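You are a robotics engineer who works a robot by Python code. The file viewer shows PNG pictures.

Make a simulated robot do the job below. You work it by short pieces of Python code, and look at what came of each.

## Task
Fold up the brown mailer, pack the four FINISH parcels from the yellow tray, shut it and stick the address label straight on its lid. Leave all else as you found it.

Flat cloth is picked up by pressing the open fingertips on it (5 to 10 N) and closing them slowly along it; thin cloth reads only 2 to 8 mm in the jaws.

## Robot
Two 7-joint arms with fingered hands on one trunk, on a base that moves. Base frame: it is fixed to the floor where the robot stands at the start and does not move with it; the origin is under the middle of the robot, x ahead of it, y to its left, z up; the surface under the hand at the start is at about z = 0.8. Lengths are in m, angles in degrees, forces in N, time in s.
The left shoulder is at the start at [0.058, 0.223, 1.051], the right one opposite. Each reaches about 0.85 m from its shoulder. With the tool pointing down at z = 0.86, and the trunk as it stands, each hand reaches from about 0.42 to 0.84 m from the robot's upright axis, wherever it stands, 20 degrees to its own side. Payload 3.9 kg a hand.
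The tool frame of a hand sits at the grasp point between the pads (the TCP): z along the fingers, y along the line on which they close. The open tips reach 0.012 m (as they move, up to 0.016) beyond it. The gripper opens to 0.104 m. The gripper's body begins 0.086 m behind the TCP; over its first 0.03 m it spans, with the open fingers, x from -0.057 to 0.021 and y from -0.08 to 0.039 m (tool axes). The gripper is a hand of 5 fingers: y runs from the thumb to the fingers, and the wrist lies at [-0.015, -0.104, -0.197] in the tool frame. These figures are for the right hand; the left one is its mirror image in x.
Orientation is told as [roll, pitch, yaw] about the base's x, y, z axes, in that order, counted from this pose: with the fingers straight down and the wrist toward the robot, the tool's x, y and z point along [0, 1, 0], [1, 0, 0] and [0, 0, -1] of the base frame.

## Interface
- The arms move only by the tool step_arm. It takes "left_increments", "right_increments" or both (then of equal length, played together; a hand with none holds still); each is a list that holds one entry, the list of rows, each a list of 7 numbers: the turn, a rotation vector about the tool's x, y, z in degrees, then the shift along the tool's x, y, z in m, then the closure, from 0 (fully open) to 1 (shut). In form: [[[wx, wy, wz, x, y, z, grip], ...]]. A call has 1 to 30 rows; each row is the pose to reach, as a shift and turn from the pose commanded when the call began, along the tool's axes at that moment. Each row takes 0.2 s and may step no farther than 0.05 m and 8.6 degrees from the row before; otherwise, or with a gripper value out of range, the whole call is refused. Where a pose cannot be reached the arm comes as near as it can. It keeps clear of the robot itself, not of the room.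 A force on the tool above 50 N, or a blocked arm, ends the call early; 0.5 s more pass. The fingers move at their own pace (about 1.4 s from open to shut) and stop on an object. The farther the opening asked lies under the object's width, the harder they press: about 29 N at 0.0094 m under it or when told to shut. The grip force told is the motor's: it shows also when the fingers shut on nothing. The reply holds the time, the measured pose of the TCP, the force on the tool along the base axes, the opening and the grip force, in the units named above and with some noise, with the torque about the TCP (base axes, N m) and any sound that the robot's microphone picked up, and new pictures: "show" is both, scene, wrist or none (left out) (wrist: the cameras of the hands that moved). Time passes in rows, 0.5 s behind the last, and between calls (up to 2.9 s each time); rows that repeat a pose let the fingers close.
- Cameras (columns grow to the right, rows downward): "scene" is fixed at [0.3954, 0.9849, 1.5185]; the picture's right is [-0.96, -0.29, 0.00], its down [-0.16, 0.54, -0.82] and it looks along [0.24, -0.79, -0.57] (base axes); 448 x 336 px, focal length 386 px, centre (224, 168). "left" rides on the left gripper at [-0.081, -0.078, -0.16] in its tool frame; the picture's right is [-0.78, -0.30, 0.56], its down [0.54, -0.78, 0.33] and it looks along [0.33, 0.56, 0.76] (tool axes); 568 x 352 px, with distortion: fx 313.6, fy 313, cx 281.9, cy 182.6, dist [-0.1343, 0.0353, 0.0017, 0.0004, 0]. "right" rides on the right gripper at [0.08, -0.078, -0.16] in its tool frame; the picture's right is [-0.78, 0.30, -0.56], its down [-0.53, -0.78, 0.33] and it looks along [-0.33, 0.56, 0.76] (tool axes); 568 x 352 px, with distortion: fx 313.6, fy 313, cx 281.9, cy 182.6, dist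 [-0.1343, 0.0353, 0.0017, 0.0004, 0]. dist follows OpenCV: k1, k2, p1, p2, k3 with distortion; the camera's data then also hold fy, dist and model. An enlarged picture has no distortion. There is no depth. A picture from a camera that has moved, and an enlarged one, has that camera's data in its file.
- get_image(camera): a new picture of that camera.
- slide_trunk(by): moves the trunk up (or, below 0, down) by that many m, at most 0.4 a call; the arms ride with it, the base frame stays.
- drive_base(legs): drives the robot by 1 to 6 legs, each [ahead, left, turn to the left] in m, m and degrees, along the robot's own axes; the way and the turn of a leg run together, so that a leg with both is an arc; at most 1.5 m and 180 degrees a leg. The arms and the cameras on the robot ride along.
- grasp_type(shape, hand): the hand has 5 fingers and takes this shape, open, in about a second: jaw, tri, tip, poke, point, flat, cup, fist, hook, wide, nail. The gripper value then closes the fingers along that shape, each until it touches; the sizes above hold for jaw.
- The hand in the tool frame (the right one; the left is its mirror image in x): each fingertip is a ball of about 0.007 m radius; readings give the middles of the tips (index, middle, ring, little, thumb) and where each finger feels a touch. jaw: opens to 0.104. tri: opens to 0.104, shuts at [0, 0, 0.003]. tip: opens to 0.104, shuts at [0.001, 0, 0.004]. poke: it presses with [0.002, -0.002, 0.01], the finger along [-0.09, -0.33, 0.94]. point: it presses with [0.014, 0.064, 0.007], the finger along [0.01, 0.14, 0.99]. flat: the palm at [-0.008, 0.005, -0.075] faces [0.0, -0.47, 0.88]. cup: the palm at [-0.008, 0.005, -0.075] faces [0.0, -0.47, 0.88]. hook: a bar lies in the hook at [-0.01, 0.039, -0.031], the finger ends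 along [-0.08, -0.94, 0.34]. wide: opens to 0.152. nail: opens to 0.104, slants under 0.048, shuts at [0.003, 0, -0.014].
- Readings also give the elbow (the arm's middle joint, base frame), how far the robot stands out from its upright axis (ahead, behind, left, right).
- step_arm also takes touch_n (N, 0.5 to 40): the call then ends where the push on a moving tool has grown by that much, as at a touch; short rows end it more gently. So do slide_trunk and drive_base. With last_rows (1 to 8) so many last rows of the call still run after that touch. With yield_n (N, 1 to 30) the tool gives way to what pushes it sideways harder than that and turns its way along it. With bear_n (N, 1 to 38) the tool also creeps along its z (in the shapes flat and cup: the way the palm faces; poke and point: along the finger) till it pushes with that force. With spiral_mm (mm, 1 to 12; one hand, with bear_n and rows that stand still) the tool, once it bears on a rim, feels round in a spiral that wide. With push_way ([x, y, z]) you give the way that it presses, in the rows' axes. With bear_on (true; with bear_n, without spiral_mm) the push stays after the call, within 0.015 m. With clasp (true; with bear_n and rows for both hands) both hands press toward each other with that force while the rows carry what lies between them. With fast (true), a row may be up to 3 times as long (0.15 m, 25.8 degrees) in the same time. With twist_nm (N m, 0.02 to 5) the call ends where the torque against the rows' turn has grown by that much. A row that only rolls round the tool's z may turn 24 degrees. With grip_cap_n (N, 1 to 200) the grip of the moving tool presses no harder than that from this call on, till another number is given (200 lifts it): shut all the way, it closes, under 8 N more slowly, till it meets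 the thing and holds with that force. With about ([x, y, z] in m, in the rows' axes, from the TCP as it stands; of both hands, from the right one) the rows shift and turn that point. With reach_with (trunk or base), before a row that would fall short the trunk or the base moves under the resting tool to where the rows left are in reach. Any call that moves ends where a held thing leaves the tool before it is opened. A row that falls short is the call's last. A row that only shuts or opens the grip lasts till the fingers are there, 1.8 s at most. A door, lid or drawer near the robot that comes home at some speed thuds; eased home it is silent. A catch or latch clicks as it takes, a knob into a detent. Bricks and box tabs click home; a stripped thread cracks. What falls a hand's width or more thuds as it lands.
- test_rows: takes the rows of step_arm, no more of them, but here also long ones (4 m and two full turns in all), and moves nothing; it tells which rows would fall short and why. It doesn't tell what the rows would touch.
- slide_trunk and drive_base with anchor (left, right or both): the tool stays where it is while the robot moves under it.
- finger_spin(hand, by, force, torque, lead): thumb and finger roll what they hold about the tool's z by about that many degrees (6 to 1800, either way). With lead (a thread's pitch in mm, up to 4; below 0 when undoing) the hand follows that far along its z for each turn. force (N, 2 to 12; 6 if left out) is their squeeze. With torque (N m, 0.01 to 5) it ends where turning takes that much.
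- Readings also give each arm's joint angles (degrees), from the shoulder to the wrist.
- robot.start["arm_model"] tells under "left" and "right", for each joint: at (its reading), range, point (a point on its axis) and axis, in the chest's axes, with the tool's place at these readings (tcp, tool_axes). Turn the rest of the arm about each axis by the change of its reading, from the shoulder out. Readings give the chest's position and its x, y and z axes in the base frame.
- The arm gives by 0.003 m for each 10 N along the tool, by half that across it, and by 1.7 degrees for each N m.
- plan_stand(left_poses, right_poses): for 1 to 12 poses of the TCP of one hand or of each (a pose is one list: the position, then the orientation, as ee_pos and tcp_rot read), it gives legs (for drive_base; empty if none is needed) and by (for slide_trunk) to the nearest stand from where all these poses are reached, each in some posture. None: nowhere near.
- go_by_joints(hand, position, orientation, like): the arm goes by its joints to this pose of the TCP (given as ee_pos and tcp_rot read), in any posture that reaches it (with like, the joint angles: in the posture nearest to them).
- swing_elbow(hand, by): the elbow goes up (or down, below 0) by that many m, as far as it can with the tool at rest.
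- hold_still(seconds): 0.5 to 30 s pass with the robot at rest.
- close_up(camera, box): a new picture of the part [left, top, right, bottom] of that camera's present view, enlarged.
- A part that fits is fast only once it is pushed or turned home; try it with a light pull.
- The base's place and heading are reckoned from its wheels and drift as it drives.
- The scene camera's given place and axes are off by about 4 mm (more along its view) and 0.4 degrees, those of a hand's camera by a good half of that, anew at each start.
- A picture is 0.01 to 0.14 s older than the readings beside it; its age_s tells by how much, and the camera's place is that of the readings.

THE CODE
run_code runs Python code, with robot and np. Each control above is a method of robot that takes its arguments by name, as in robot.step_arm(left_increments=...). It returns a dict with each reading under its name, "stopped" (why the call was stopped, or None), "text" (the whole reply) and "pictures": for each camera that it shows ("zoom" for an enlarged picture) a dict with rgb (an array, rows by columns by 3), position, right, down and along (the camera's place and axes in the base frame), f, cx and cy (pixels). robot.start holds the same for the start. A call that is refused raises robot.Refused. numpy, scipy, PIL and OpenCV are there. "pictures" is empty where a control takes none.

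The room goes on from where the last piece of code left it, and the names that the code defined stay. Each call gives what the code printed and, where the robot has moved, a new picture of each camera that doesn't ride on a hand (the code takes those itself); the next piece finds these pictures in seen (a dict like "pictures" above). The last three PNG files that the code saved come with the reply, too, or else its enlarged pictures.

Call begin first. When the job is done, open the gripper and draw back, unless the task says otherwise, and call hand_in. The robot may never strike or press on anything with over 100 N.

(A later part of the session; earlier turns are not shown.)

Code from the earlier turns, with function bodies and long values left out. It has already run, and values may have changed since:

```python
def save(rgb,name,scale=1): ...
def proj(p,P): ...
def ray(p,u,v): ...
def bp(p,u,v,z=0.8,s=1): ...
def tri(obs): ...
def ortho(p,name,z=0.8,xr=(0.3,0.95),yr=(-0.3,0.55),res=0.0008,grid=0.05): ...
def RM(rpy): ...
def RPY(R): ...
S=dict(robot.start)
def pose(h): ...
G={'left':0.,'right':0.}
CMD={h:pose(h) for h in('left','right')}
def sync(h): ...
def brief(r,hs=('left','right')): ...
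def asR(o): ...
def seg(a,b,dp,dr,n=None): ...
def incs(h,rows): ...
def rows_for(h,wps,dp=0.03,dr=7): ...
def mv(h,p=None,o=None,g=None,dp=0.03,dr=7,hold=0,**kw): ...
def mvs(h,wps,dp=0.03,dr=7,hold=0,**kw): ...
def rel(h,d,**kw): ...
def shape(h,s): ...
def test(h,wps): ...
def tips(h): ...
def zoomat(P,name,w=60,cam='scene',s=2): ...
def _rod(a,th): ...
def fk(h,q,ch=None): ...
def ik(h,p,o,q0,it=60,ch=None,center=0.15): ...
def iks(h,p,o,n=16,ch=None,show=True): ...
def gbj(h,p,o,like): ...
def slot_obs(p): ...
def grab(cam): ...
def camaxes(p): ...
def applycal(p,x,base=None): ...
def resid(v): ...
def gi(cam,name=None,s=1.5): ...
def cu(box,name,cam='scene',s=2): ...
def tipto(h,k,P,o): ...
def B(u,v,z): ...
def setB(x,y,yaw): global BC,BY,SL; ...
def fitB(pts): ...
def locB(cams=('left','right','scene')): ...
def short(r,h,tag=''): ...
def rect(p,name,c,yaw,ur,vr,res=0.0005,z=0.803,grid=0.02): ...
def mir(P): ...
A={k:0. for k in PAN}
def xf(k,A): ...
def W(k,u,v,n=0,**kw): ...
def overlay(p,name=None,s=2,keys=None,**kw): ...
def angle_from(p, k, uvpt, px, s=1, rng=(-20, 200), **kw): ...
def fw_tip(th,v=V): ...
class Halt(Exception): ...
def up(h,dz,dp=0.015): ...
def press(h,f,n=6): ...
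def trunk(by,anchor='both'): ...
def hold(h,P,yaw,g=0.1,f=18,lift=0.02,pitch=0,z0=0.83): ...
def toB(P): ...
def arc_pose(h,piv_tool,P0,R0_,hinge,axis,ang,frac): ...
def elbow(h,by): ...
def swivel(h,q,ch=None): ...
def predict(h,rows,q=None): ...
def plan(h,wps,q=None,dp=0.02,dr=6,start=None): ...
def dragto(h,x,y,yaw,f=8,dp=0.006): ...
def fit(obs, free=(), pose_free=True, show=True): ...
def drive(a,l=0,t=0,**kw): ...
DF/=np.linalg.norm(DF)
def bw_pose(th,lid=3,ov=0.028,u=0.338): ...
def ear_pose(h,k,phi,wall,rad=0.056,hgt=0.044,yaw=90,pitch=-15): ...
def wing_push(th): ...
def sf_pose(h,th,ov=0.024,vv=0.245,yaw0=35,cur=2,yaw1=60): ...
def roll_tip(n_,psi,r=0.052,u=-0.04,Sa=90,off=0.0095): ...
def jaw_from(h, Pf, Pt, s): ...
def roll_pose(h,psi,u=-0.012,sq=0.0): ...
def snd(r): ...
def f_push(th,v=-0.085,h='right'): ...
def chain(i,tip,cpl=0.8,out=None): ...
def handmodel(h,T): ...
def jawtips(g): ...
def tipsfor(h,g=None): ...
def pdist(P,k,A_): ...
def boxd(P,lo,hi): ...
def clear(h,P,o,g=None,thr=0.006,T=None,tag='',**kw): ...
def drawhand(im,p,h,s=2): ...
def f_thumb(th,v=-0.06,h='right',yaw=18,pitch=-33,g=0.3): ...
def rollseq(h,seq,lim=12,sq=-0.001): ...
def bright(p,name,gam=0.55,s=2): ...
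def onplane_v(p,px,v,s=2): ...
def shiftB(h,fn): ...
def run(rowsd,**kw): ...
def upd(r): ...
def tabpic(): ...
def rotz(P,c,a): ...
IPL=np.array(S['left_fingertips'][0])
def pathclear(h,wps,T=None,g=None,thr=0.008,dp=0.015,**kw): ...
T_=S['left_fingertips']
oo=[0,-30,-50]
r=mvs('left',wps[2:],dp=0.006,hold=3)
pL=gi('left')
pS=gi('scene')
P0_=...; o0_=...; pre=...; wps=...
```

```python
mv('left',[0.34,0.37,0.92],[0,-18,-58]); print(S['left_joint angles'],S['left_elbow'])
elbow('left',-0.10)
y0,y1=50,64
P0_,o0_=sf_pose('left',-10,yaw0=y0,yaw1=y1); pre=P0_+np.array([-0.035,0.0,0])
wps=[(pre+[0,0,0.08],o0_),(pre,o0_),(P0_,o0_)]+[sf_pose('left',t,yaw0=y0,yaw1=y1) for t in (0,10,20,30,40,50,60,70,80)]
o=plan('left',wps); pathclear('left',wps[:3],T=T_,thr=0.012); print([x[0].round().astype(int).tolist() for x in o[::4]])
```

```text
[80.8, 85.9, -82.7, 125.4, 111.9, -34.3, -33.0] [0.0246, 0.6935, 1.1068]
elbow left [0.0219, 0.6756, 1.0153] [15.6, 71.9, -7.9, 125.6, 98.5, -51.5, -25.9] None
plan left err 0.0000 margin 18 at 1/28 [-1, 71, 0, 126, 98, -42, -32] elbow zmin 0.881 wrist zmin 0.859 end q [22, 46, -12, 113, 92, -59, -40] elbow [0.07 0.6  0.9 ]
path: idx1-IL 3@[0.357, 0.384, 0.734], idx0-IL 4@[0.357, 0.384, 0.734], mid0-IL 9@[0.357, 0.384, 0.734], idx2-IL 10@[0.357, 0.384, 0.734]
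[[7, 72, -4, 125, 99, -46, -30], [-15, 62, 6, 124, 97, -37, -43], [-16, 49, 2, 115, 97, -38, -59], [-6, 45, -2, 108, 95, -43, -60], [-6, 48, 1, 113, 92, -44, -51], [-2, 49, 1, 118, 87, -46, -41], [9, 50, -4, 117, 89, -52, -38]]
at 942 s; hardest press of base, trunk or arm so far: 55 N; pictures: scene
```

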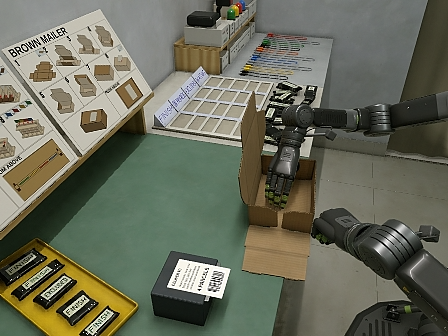

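```python
mvs('left',wps[:2],dp=0.02); r=mvs('left',wps[2:3],dp=0.008,hold=2); short(r,'left'); print(S['left_joint angles'],toB(tips('left')[0]))
pL=gi('left'); overlay(pL,'oL.png',1.5)
for t in (-3,5,15,25,35):
    r=mv('left',*sf_pose('left',t,yaw0=y0,yaw1=y1),dp=0.006,dr=3,hold=2); short(r,'left',t); print('    hold',r['right_mean force'],S['left_joint angles'])
    if np.linalg.norm(r['left_mean force'])>6: break
pL=gi('left'); overlay(pL,'oL2.png',1.5,SL=t); pR=gi('right'); overlay(pR,'oR.png',1.5,SL=t)
```

```text
l [0.3574, 0.3824, 0.7343] F [0.4, 0.35, 0.01] None  
[-6.2, 48.4, -6.3, 107.2, 98.1, -37.6, -61.5] [-0.0712  0.2263  0.7641]
-3 l [0.3576, 0.3865, 0.7466] F [-0.06, 0.3, -0.48] None  
    hold [-0.02, -0.81, 19.51] [-6.5, 50.3, -5.4, 109.0, 97.6, -37.6, -58.8]
5 l [0.3559, 0.3873, 0.7658] F [-0.89, -0.27, -0.18] [[-0.0088, 0.0643, -0.0181], None, None, None, None]  
    hold [0.86, 0.1, 19.23] [-7.0, 51.9, -3.9, 111.4, 97.8, -37.6, -56.2]
15 l [0.3566, 0.3842, 0.7853] F [-1.19, -0.21, -0.81] [[-0.0109, 0.0672, -0.0184], None, None, None, None]  
    hold [0.82, -1.5, 19.51] [-6.6, 54.0, -3.2, 114.1, 96.5, -37.4, -51.6]
25 l [0.3585, 0.3784, 0.8053] F [-1.59, 0.7, -1.3] [[-0.0112, 0.0679, -0.0196], None, None, None, None]  
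    hold [1.24, -1.25, 19.48] [-5.4, 56.5, -3.8, 116.6, 95.0, -36.4, -46.7]
35 l [0.3614, 0.3705, 0.822] F [-1.18, 0.99, -1.39] [[-0.0148, 0.0666, -0.0198], None, None, None, None]  
    hold [0.32, -1.23, 19.64] [-2.7, 57.7, -5.0, 118.7, 92.0, -36.4, -40.8]
at 955 s; hardest press of base, trunk or arm so far: 55 N; pictures: scene, oL.png, oL2.png, oR.png
```

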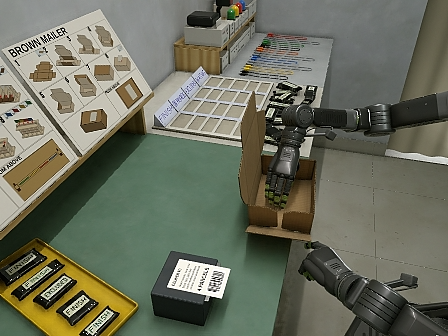

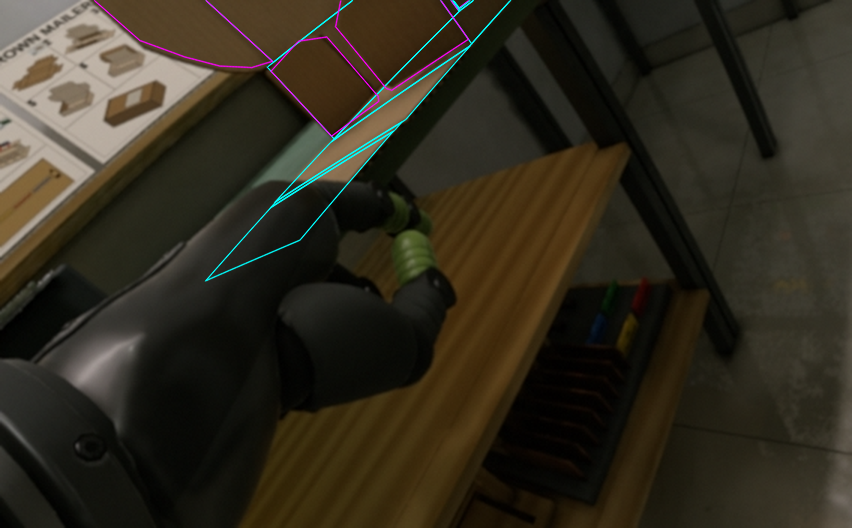

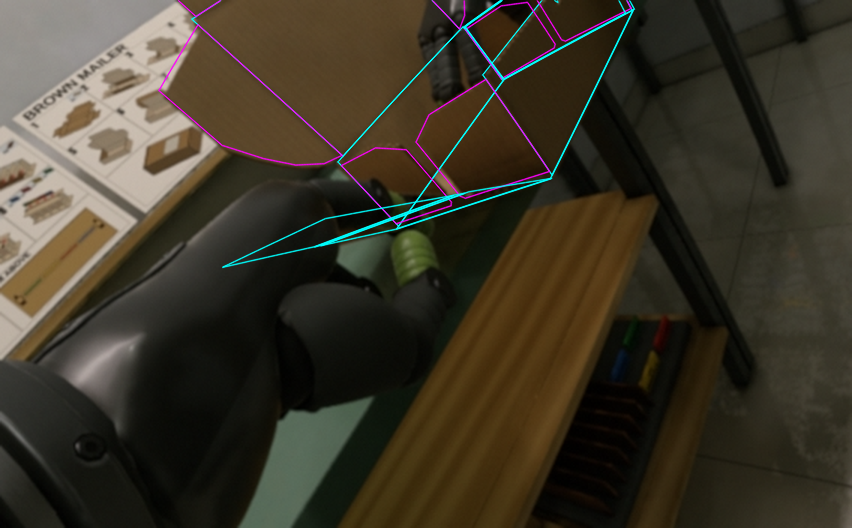

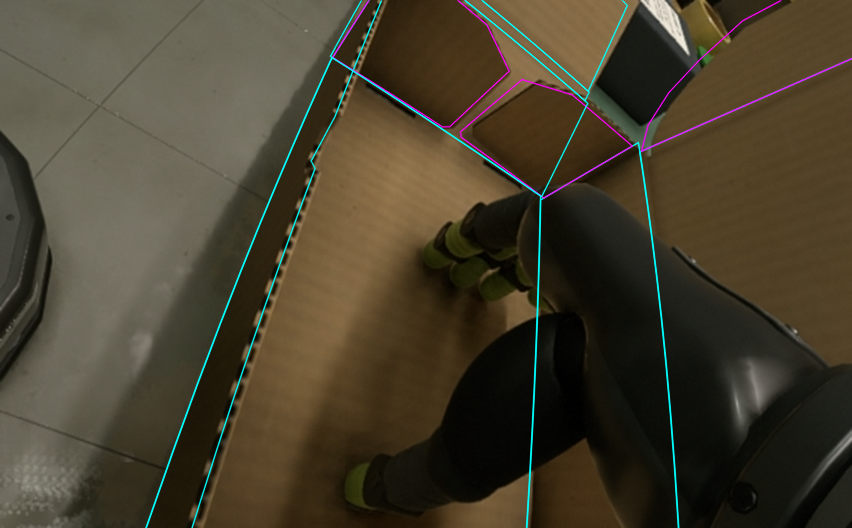

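```python
for t in (45,55,65,75,83):
    r=mv('left',*sf_pose('left',t,yaw0=y0,yaw1=y1),dp=0.006,dr=3,hold=2); short(r,'left',t); print('    hold',r['right_mean force'],S['left_joint angles'])
    if np.linalg.norm(r['left_mean force'])>6: break
pL=gi('left'); overlay(pL,'oL2.png',2,SL=t); pR=gi('right'); overlay(pR,'oR.png',2,SL=t)
```

```text
45 l [0.368, 0.3583, 0.841] F [0.15, 0.84, -0.71] [[-0.0171, 0.0666, -0.0184], None, None, None, None]  
    hold [0.2, -1.89, 20.38] [2.3, 57.9, -7.1, 119.4, 91.2, -38.7, -37.7]
55 l [0.3791, 0.3463, 0.8571] F [-0.18, 1.07, -0.59] [[-0.0179, 0.0707, -0.0024], None, None, None, None]  
    hold [0.02, -1.43, 20.22] [9.6, 57.0, -10.3, 117.9, 92.9, -43.4, -38.1]
65 l [0.3852, 0.3367, 0.8709] F [-0.03, 0.72, -0.71] [[-0.0181, 0.0671, 0.0065], None, None, None, None]  
    hold [0.03, -1.79, 20.18] [15.8, 55.4, -12.9, 115.9, 95.1, -48.0, -39.2]
75 l [0.3897, 0.3197, 0.878] F [0.7, 1.02, -0.56] [[-0.0183, 0.0673, 0.005], None, None, None, None]  
    hold [0.05, -1.01, 20.67] [20.9, 53.3, -16.0, 114.8, 95.2, -51.2, -39.4]
83 l [0.3934, 0.3047, 0.8819] F [-0.1, 0.5, -0.43] [[-0.0187, 0.0677, 0.0055], None, None, None, None]  
    hold [-0.17, -0.99, 19.72] [24.3, 51.2, -18.4, 114.0, 94.6, -52.9, -38.9]
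at 962 s; hardest press of base, trunk or arm so far: 55 N; pictures: scene, oL2.png, oR.png
```

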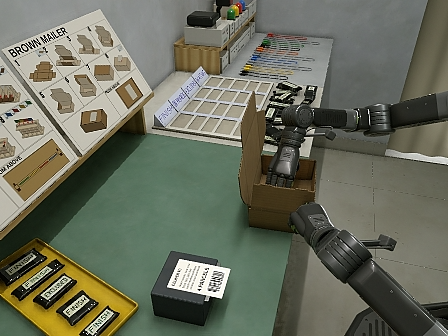

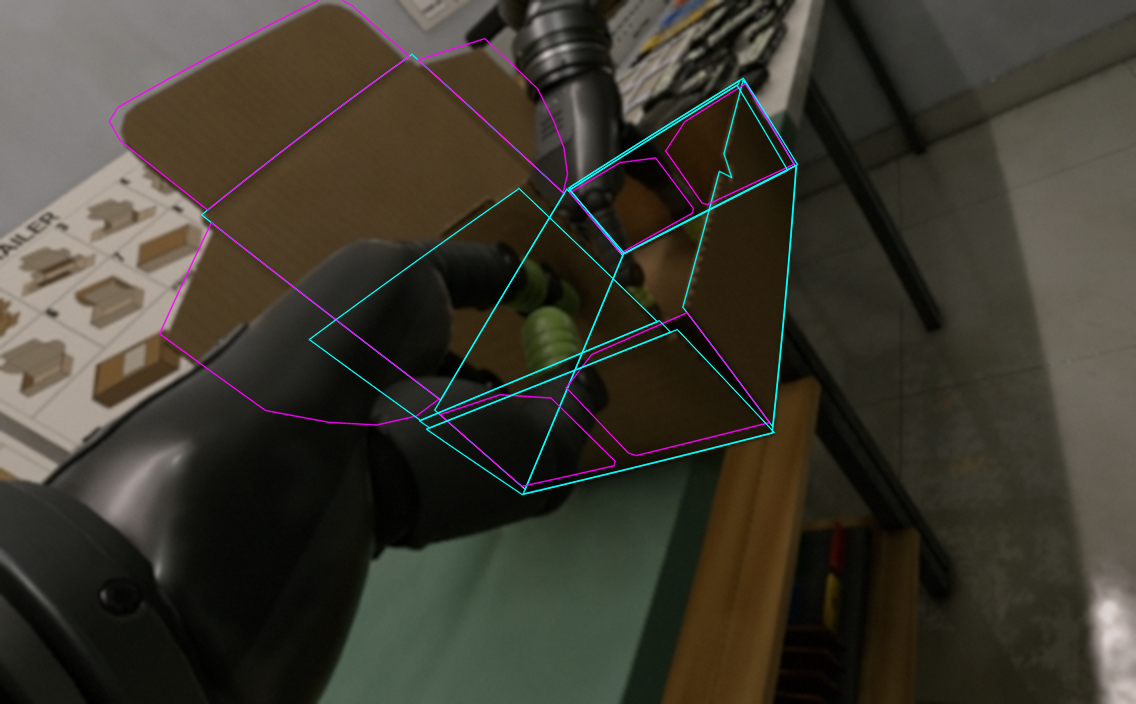

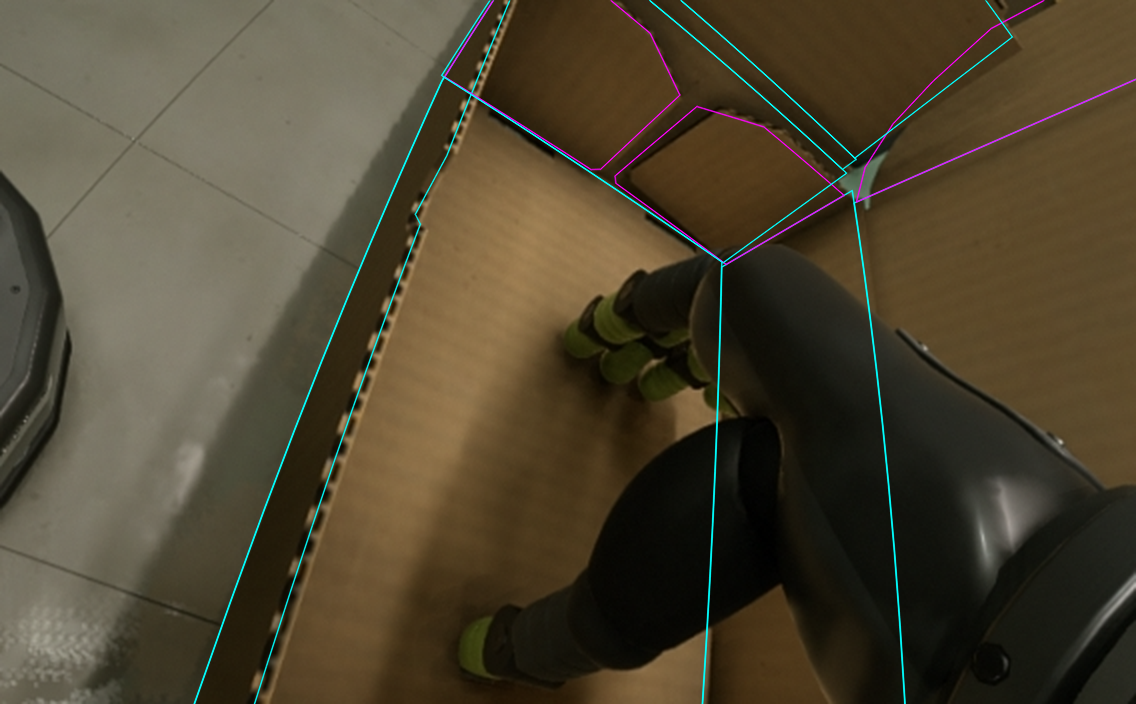

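```python
A['K']=86; A['lid']=-6; A['SL']=90
def rp(psi,r=0.052,u=-0.04):
    oo=[0,np.interp(psi,[0,40,100],[-28,-25,-8]),-66]
    return tipto('left',IPL,roll_tip('L',psi,r=r,u=u),oo),oo
seq=(0,15,30,45,60,75,90,100)
for ps in seq: clear('left',*rp(ps),T=T_,tag=ps,PL=ps/2,IL=ps/2,thr=0.012)
plan('left',[rp(p) for p in seq]); print(toB(tips('left')[0]),toB(roll_tip('L',0)))
```

```text
0 idx2-IL 0, idx1-IL 9
15 idx2-IL 0
30 idx2-IL 0
45 idx2-IL 0
60 idx2-IL 0
75 idx2-IL 0
90 idx2-IL 0
100 idx2-IL 0
plan left err 0.0000 margin 32 at 0/9 [29, 50, -20, 112, 95, -56, -39] elbow zmin 0.923 wrist zmin 1.018 end q [50, 39, -42, 109, 74, -70, -16] elbow [0.18 0.56 0.94]
[-0.0541  0.1442  0.912 ] [-0.04    0.133   0.9335]
at 962 s; hardest press of base, trunk or arm so far: 55 N; pictures: none, as the robot has not moved
```

```python
mvs('left',[(tipto('left',IPL,B(-0.048,0.143,0.93),[0,-28,-65]),[0,-28,-65])],dp=0.006)
for ps in seq:
    r=mv('left',*rp(ps),dp=0.005,dr=3,hold=2); short(r,'left',ps); print('    hold',r['right_mean force'])
    if np.linalg.norm(r['left_mean force'])>7: break
pL=gi('left'); overlay(pL,'oL2.png',2,PL=ps/2,IL=ps/2); pR=gi('right'); overlay(pR,'oR.png',2,PL=ps/2,IL=ps/2)
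```

```text
0 l [0.4096, 0.2957, 0.9061] F [-0.07, 0.48, -0.2] [[-0.0196, 0.068, 0.0055], None, None, None, None]  
    hold [0.18, -1.53, 20.77]
15 l [0.4112, 0.2827, 0.9075] F [0.0, 1.01, -0.32] [[-0.0181, 0.0682, 0.005], None, None, None, None]  
    hold [0.35, -1.07, 20.59]
30 l [0.4131, 0.2686, 0.9052] F [-0.09, 1.6, 0.06] [[-0.0189, 0.0703, 0.0045], None, None, None, None]  
    hold [0.12, -0.45, 20.36]
45 l [0.4129, 0.2543, 0.901] F [0.33, 1.22, 1.73] [[-0.0194, 0.0673, 0.0053], None, None, None, None]  
    hold [-0.14, -0.76, 20.27]
60 l [0.4132, 0.2462, 0.8954] F [-0.11, 1.81, 1.61] [[-0.0186, 0.0682, 0.0061], None, None, None, None]  
    hold [-0.08, -0.93, 20.82]
75 l [0.4128, 0.2378, 0.8879] F [0.03, 0.81, 1.41] [[-0.0174, 0.0674, 0.0052], None, None, None, None]  
    hold [-0.36, -0.79, 20.55]
90 l [0.4121, 0.2352, 0.8793] F [0.24, -0.29, 2.32] [[-0.0137, 0.0616, 0.0055], None, None, None, None]  
    hold [-0.61, -0.33, 20.89]
100 l [0.4133, 0.2334, 0.8716] F [0.22, -0.65, 1.77] [[-0.0131, 0.0588, 0.0056], None, None, None, None]  
    hold [-0.46, -0.4, 20.55]
at 974 s; hardest press of base, trunk or arm so far: 55 N; pictures: scene, oL2.png, oR.png
```

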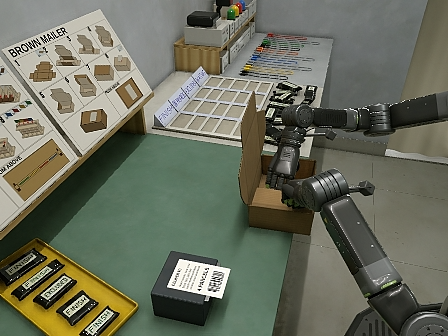

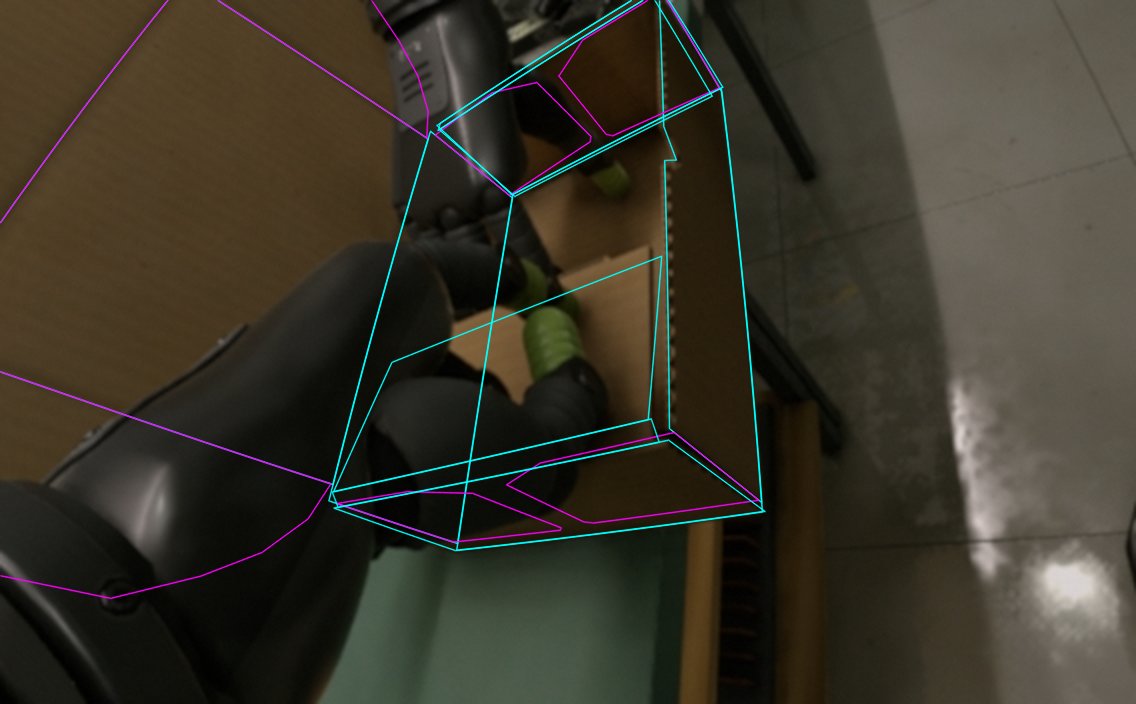

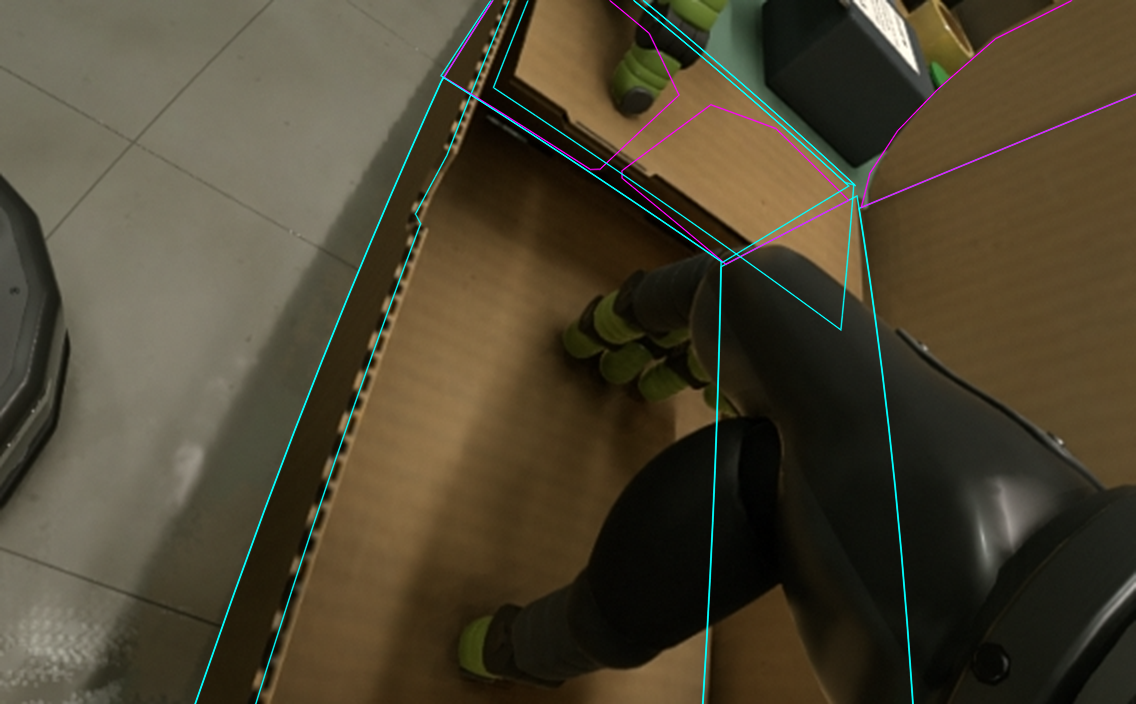

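```python
mvs('left',[rp(p) for p in (85,65,45)],dp=0.008)
mvs('left',[(tipto('left',IPL,B(-0.04,0.13,0.97),[0,-25,-70]),[0,-25,-70])],dp=0.012)
mv('left',[0.43,0.32,0.985],[0,-25,-80])
shape('left','jaw')
pL=gi('left'); overlay(pL,'oL2.png',2,SL=75,PL=30,IL=30); pR=gi('right'); overlay(pR,'oR.png',2,SL=75,PL=30,IL=30)
print(S['left_joint angles'],S['left_elbow'])
```

```text
[52.1, 45.1, -23.1, 95.9, 107.4, -79.8, -45.4] [0.1673, 0.5893, 0.9658]
at 979 s; hardest press of base, trunk or arm so far: 55 N; pictures: scene, oL2.png, oR.png
```

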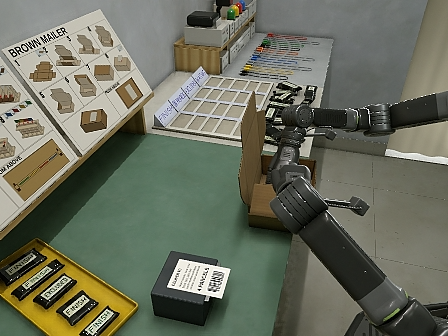

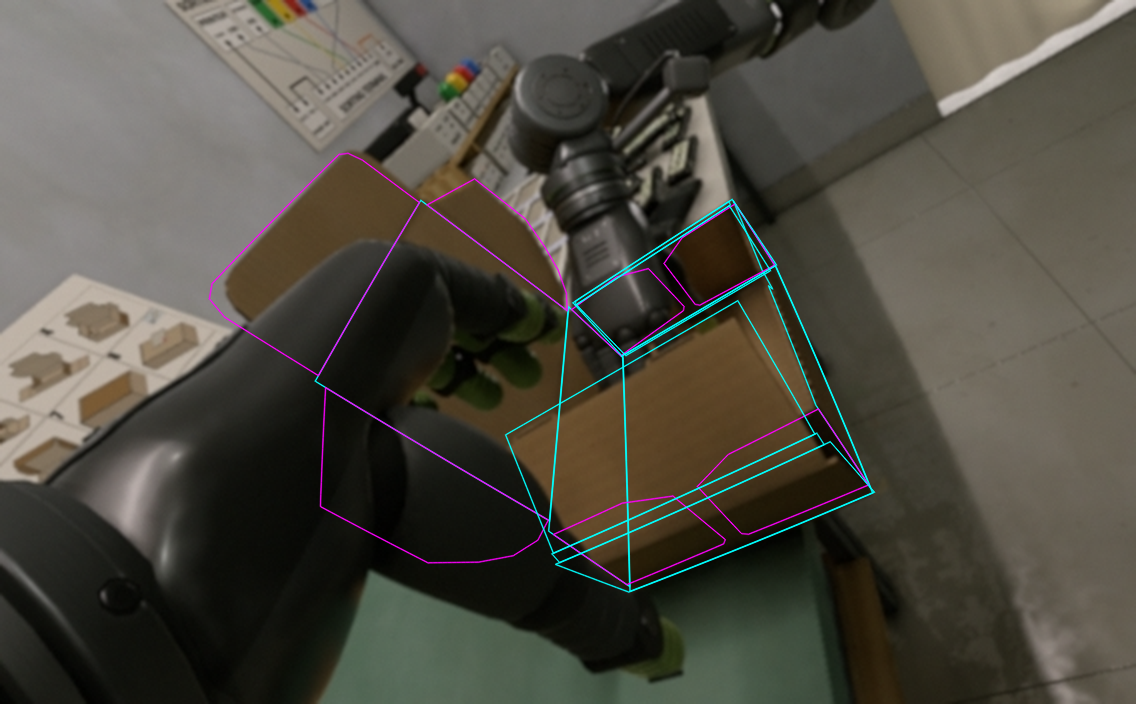

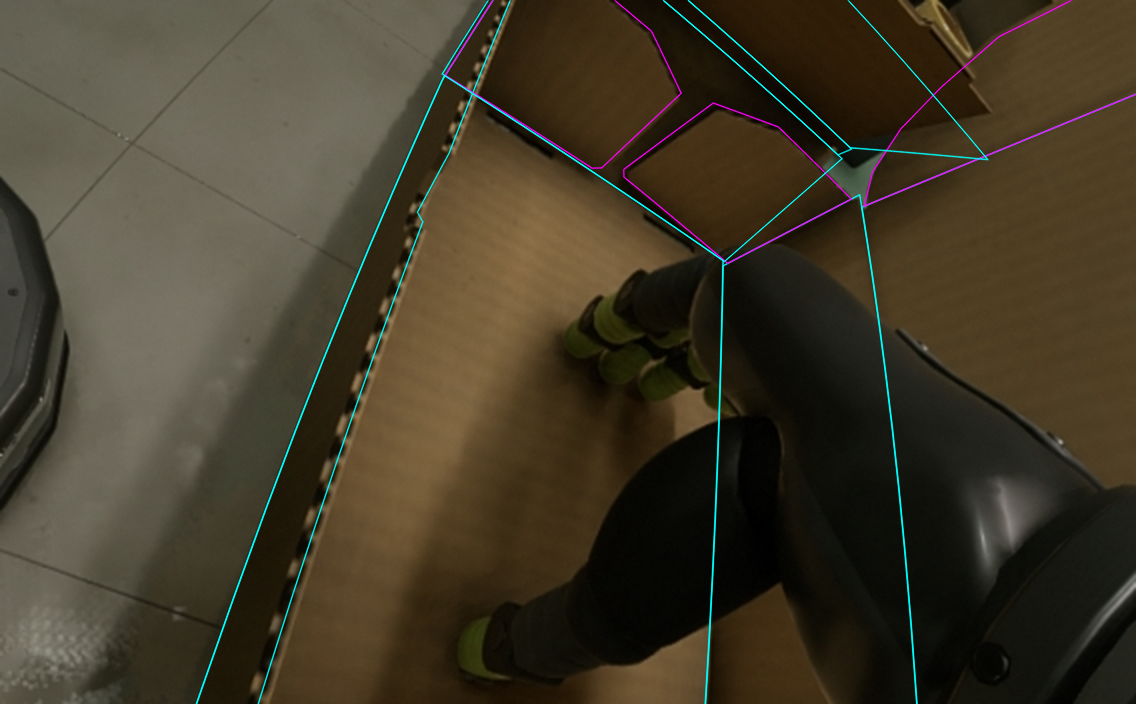

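```python
seq=(18,25,40,55,70,85,100,115,130,145,160,170,180)
for ps in seq:
    Sa=np.interp(ps,[25,50],[70,90]); rl=ps+90-Sa
    P_,o_2,g_=roll_pose('left',ps); clear('left',P_,o_2,g_,tag='%d %s p%.0f g%.2f'%(ps,P_.round(3),o_2[1],g_),SL=Sa,PL=rl/2,IL=rl/2,thr=0.008)
o=plan('left',[roll_pose('left',p) for p in seq]); print([x[0].round().astype(int).tolist() for x in o[::4]])
```

```text
18 [0.446 0.282 0.911] p-35 g0.38 idx2-IL -2, mid2-IL -2, rng2-IL 1, mid1-IL 3, idx1-IL 6
25 [0.446 0.275 0.91 ] p-35 g0.38 idx2-IL -2, mid2-IL -2, rng2-IL 1, mid1-IL 5
40 [0.448 0.248 0.908] p-34 g0.38 idx2-IL -1, mid2-IL -1, rng2-IL 3
55 [0.45  0.227 0.9  ] p-33 g0.38 idx2-IL -1, mid2-IL -0, rng2-IL 4
70 [0.451 0.215 0.888] p-36 g0.42 idx2-IL -1, mid2-IL -0, thb2-SL 2, rng2-IL 4, thb2-eFL 5
85 [0.451 0.212 0.88 ] p-28 g0.42 idx2-IL -1, mid2-IL -0, thb2-SL 2, rng2-IL 4, thb2-eFL 5
100 [0.451 0.21  0.871] p-19 g0.44 idx2-IL -0, mid2-IL -0, thb2-SL 1, rng2-IL 4, thb2-eFL 5
115 [0.451 0.21  0.862] p-11 g0.48 mid2-IL -0, idx2-IL -0, thb2-SL 1, rng2-IL 3, thb2-eFL 5
130 [0.451 0.212 0.854] p-4 g0.55 mid2-IL -1, idx2-IL -0, thb2-SL 1, rng2-IL 3, thb2-eFL 5
145 [0.451 0.216 0.845] p1 g0.63 mid2-IL -1, idx2-IL -0, thb2-SL 2, rng2-IL 3, thb2-eFL 5
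160 [0.45  0.221 0.838] p5 g0.72 mid2-IL -1, idx2-IL -0, thb2-SL 1, rng2-IL 2, thb2-eFL 5
170 [0.45  0.225 0.835] p8 g0.80 mid2-IL -1, idx2-IL -0, thb2-SL 1, rng2-IL 2, thb2-eFL 4, thb1-SL 5, thb1-PL 6
180 [0.45  0.229 0.832] p10 g0.88 mid2-IL -0, idx2-IL -0, thb1-SL 1, thb2-SL 1, rng2-IL 1, thb1-PL 3, idx2-eFL 3, mid2-eFL 4, thb2-eFL 5
plan left err 0.0000 margin 35 at 21/23 [67, 29, -59, 86, 81, -80, -38] elbow zmin 0.900 wrist zmin 0.985 end q [68, 29, -61, 86, 82, -80, -38] elbow [0.25 0.51 0.99]
[[51, 44, -23, 94, 108, -79, -49], [45, 36, -23, 85, 111, -78, -64], [46, 32, -27, 86, 106, -74, -60], [48, 30, -32, 86, 99, -73, -57], [56, 30, -43, 87, 89, -76, -47], [65, 29, -56, 86, 82, -80, -39]]
at 979 s; hardest press of base, trunk or arm so far: 55 N; pictures: none, as the robot has not moved
```

```python
P_,o_2,g_=roll_pose('left',18)
mvs('left',[(P_+[0,0.025,0.035],o_2,g_),(P_+[0,0.008,0.008],o_2,g_)],dp=0.015,grip_cap_n=14)
ps=rollseq('left',(18,25,40,55,70,85,100,115,130,145))
pL=gi('left'); overlay(pL,'oL2.png',1.5,PL=ps/2,IL=ps/2); pR=gi('right'); overlay(pR,'oR.png',2,PL=ps/2,IL=ps/2)
```

```text
18 l [0.4465, 0.2819, 0.9134] F [0.08, -0.03, 0.19] None  
     hold [-1.64, -1.87, 20.98] op 0.0647 0.0 Tq [0.0, 0.0, -0.01] []
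25 l [0.4461, 0.2762, 0.9071] F [-0.51, -0.16, 0.17] None  
     hold [-1.1, -0.9, 20.45] op 0.0647 0.0 Tq [-0.01, 0.01, 0.02] []
40 l [0.4488, 0.2469, 0.9103] F [0.26, 0.19, 0.08] None  
     hold [-1.1, -0.45, 20.7] op 0.0646 0.1 Tq [-0.02, -0.03, 0.03] []
55 l [0.4496, 0.2268, 0.9007] F [-0.07, 0.3, 0.69] [None, [0.0075, 0.0382, 0.0126], None, None, None]  
     hold [-1.76, -0.52, 21.26] op 0.0642 0.1 Tq [0.0, 0.0, -0.02] []
70 l [0.45, 0.215, 0.8878] F [-0.2, 0.27, 0.87] [None, [0.0097, 0.0369, 0.0109], None, None, None]  
     hold [-1.76, -0.08, 20.4] op 0.0602 0.1 Tq [-0.03, -0.02, 0.0] []
85 l [0.4507, 0.2113, 0.8788] F [0.05, -0.37, 1.16] [None, [0.0101, 0.0373, 0.0112], None, None, None]  
     hold [-1.41, 0.16, 21.11] op 0.0602 0.0 Tq [-0.03, -0.02, -0.02] []
100 l [0.4509, 0.2114, 0.8701] F [0.47, -0.18, 1.69] [None, [0.01, 0.0358, 0.0126], None, None, None]  
     hold [-1.59, 0.93, 20.84] op 0.0596 0.1 Tq [-0.07, -0.01, 0.01] []
115 l [0.4502, 0.2116, 0.8605] F [-0.53, -0.1, 1.63] [None, [0.0108, 0.0332, 0.0122], None, None, None]  
     hold [-1.01, 0.33, 21.18] op 0.0552 0.0 Tq [-0.04, -0.06, 0.0] []
130 l [0.4519, 0.2131, 0.8538] F [-0.11, -0.96, 2.04] [[-0.0055, 0.0273, 0.009], [0.0108, 0.0296, 0.012], None, None, None]  
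     hold [-1.37, 0.36, 21.22] op 0.048 0.0 Tq [-0.07, 0.0, -0.01] []
145 l [0.451, 0.2168, 0.8457] F [0.45, -1.33, 1.87] [[-0.0058, 0.0215, 0.0071], [0.0109, 0.0225, 0.0071], [0.0268, 0.0194, 0.0043], None, [0.0005, -0.0157, 0.0015]]  
     hold [-1.93, 0.66, 21.05] op 0.0373 2.4 Tq [-0.03, -0.04, -0.03] []
at 995 s; hardest press of base, trunk or arm so far: 55 N; pictures: scene, oL2.png, oR.png
```

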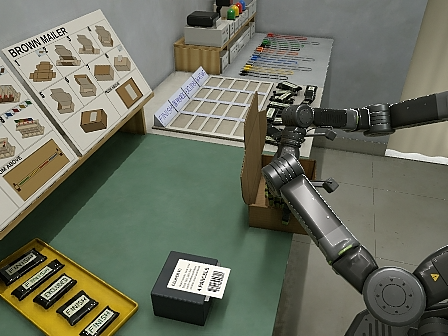

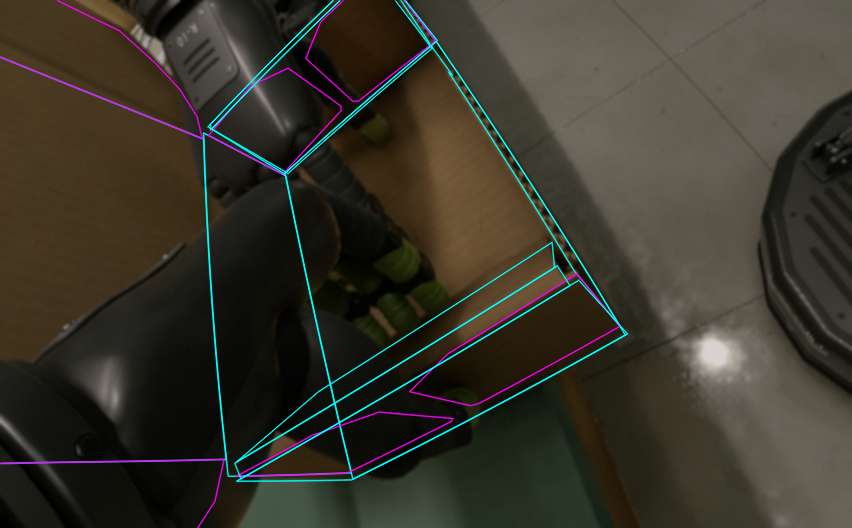

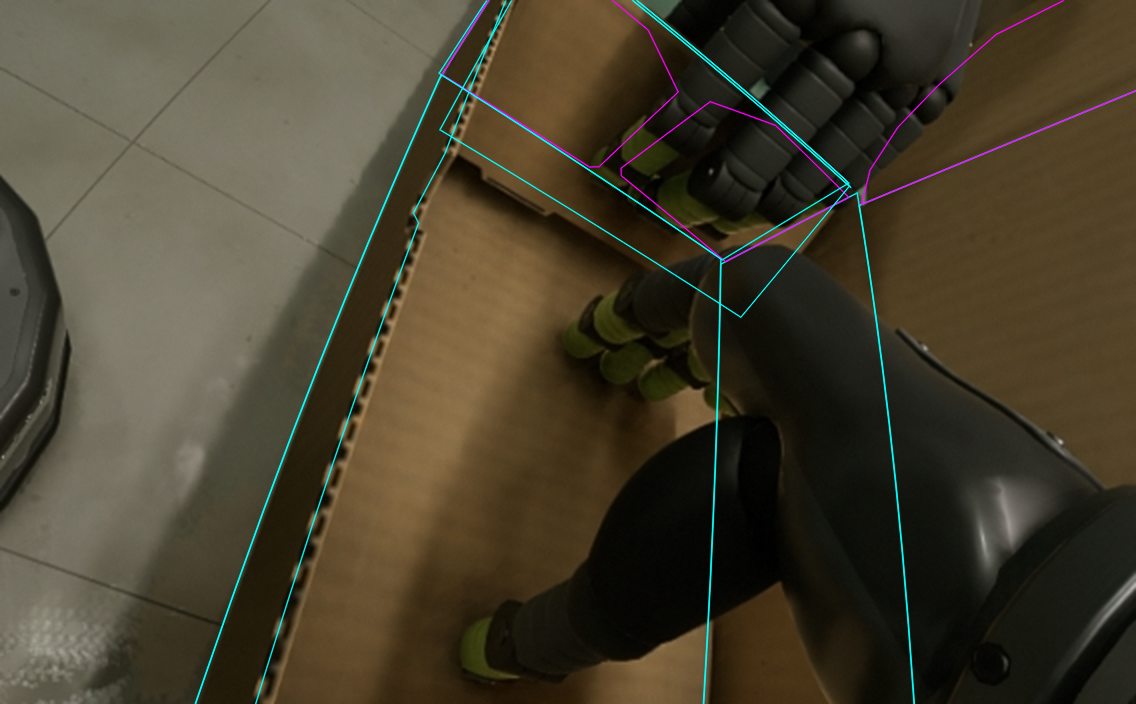

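```python
for ps,u_ in ((155,-0.008),(165,-0.003),(173,0.002),(180,0.004)):
    P_,o_2,g_=roll_pose('left',ps,u=u_,sq=-0.001); o_2[1]=min(o_2[1],3)
    r=mv('left',P_,o_2,g_,dp=0.004,dr=3,hold=2); short(r,'left',ps); print('     hold',r['right_mean force'],'op',S['left_opening'],S['left_grasp_force'])
    if np.linalg.norm(r['left_mean force'])>10: break
pR=gi('right'); overlay(pR,'oR.png',2,PL=90,IL=90)
print([toB(t) for t in tips('left')])
```

```text
155 l [0.4546, 0.2203, 0.8384] F [-0.94, -1.76, 1.96] [[-0.0059, 0.0194, 0.0074], [0.0116, 0.0191, 0.0073], None, None, None]  
     hold [-1.32, 0.5, 21.06] op 0.0335 0.1
165 l [0.4574, 0.2233, 0.8356] F [-1.14, -2.56, 1.29] [[-0.0059, 0.0158, 0.006], [0.0111, 0.0165, 0.0063], [0.0271, 0.0142, 0.0023], None, [0.0006, -0.0103, 0.0023]]  
     hold [-1.31, 0.97, 20.98] op 0.0262 7.6
173 l [0.462, 0.2262, 0.8367] F [-6.75, -3.25, 4.42] [[-0.0055, 0.0149, 0.0056], [0.011, 0.0154, 0.0058], [0.0268, 0.0135, 0.0019], None, [-0.0006, -0.0088, 0.0014]]  
     hold [0.58, 1.64, 19.73] op 0.0242 13.9
180 l [0.463, 0.2269, 0.8353] F [-8.12, -5.89, 6.99] [[-0.0063, 0.0164, 0.0054], [0.0108, 0.0158, 0.0058], [0.0269, 0.0136, 0.0017], None, [-0.0015, -0.0092, 0.0009]]  
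     hold [2.47, 2.44, 19.03] op 0.0232 13.8
[array([-0.0054,  0.0966,  0.8309]), array([0.012 , 0.0968, 0.8303]), array([0.028 , 0.0978, 0.834 ]), array([0.0437, 0.0986, 0.8467]), array([8.000e-04, 1.311e-01, 8.342e-01])]
at 999 s; hardest press of base, trunk or arm so far: 55 N; pictures: scene, oR.png
```

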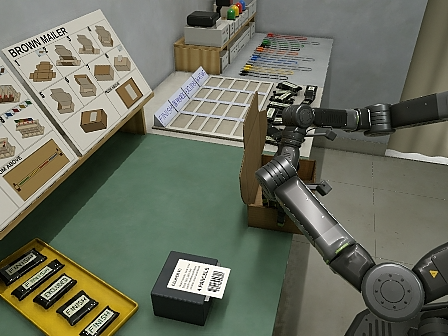

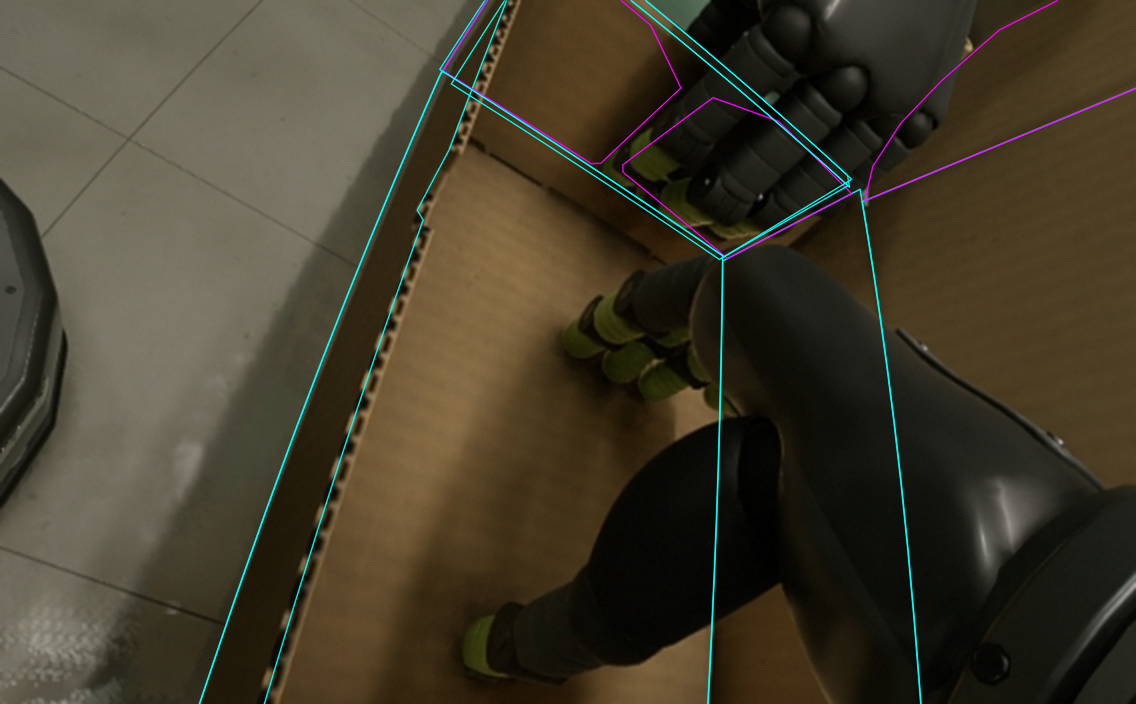

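```python
sync('left')
for d in ([-0.001,0.002,0.003],[0,0.002,0.002],[0,0.002,0.001]):
    r=mv('left',CMD['left'][0]+d,hold=3,soft=True); short(r,'left'); print('     hold',r['right_mean force'],'op',S['left_opening'],S['left_grasp_force'],G['left'])
pR=gi('right'); overlay(pR,'oR.png',2,PL=90,IL=90)
print([toB(t) for t in tips('left')])
```

```text
l [0.4619, 0.2257, 0.8358] F [-5.45, -9.05, 3.46] [[-0.0064, 0.0156, 0.0062], [0.0113, 0.0176, 0.0054], [0.0272, 0.0152, 0.0011], None, [-0.001, -0.0074, 0.001]]  
     hold [1.77, 2.59, 19.46] op 0.0232 13.5 0.8689299556890286
 l [0.4635, 0.2302, 0.837] F [-2.86, -9.84, -0.18] [[-0.0063, 0.0156, 0.0048], [0.0104, 0.0165, 0.006], [0.0272, 0.0145, 0.0016], None, [0.0001, -0.0082, 0.0004]]  
     hold [1.39, 4.17, 19.88] op 0.0248 13.8 0.8689299556890286
 l [0.4628, 0.2314, 0.8367] F [-2.19, -11.82, -1.63] [[-0.0067, 0.0156, 0.0055], [0.0109, 0.0171, 0.0068], [0.028, 0.0145, 0.0025], None, [-0.0006, -0.0067, 0.0007]]  
     hold [0.52, 5.28, 20.2] op 0.0239 14.4 0.8689299556890286
[array([-0.0051,  0.1008,  0.8319]), array([0.0127, 0.1005, 0.832 ]), array([0.0284, 0.1004, 0.8356]), array([0.0438, 0.1032, 0.8481]), array([0.002 , 0.1326, 0.8372])]
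at 1002 s; hardest press of base, trunk or arm so far: 55 N; pictures: scene, oR.png
```

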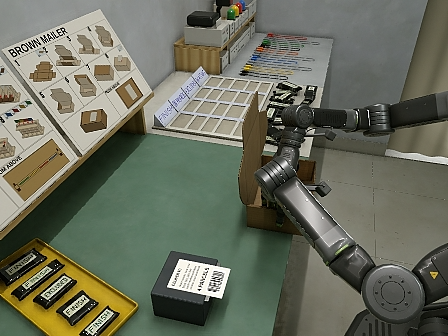

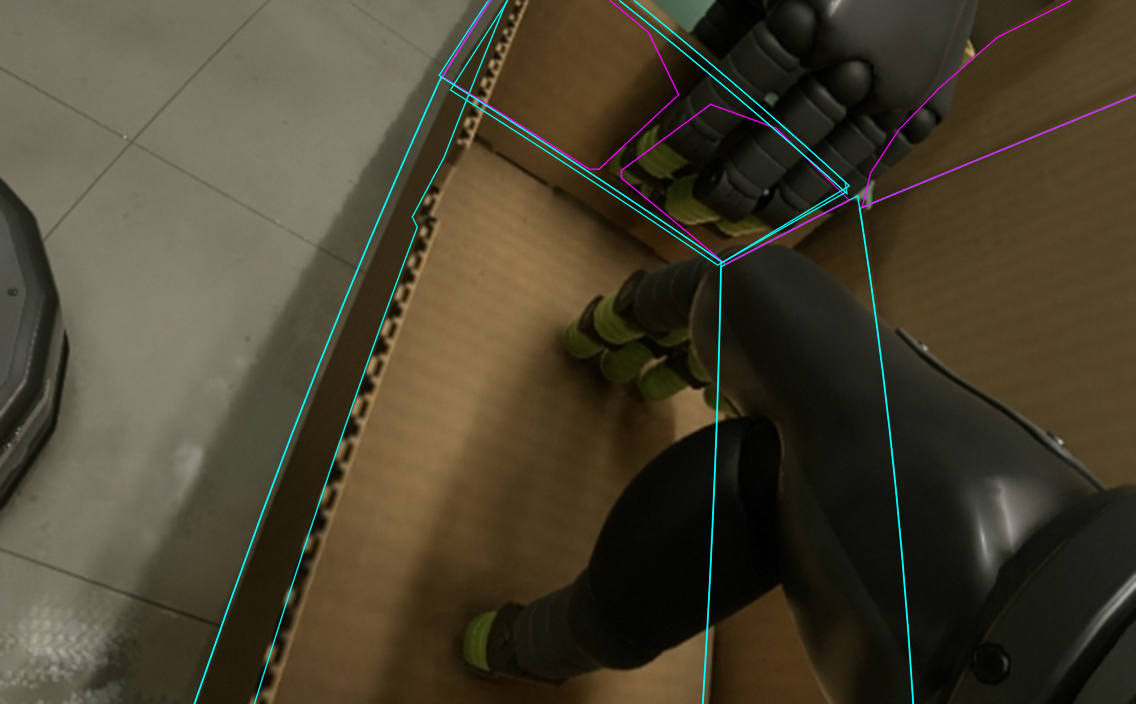

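```python
sync('left')
r=mv('left',CMD['left'][0]+[0,-0.002,0],hold=3,soft=True); short(r,'left'); print(r['right_mean force'])
pL=gi('left','L.png',2)
zl=zoomat(B(-0.07,0.115,0.872),'z1.png',90,'left')
zr=zoomat(B(-0.042,0.095,0.806),'z2.png',80,'right')
pR=gi('right'); print(toB(bp(pR,520,168,0.803,2)))
```

```text
l [0.464, 0.2322, 0.837] F [-1.0, -6.09, -1.1] [[-0.0064, 0.0148, 0.0051], [0.0108, 0.0154, 0.0054], [0.0277, 0.0152, 0.0021], None, [0.0004, -0.0079, 0.0009]]  
[-0.15, 3.48, 20.83]
[-0.0352  0.1012  0.803 ]
at 1006 s; hardest press of base, trunk or arm so far: 55 N; pictures: scene, L.png, z1.png, z2.png
```

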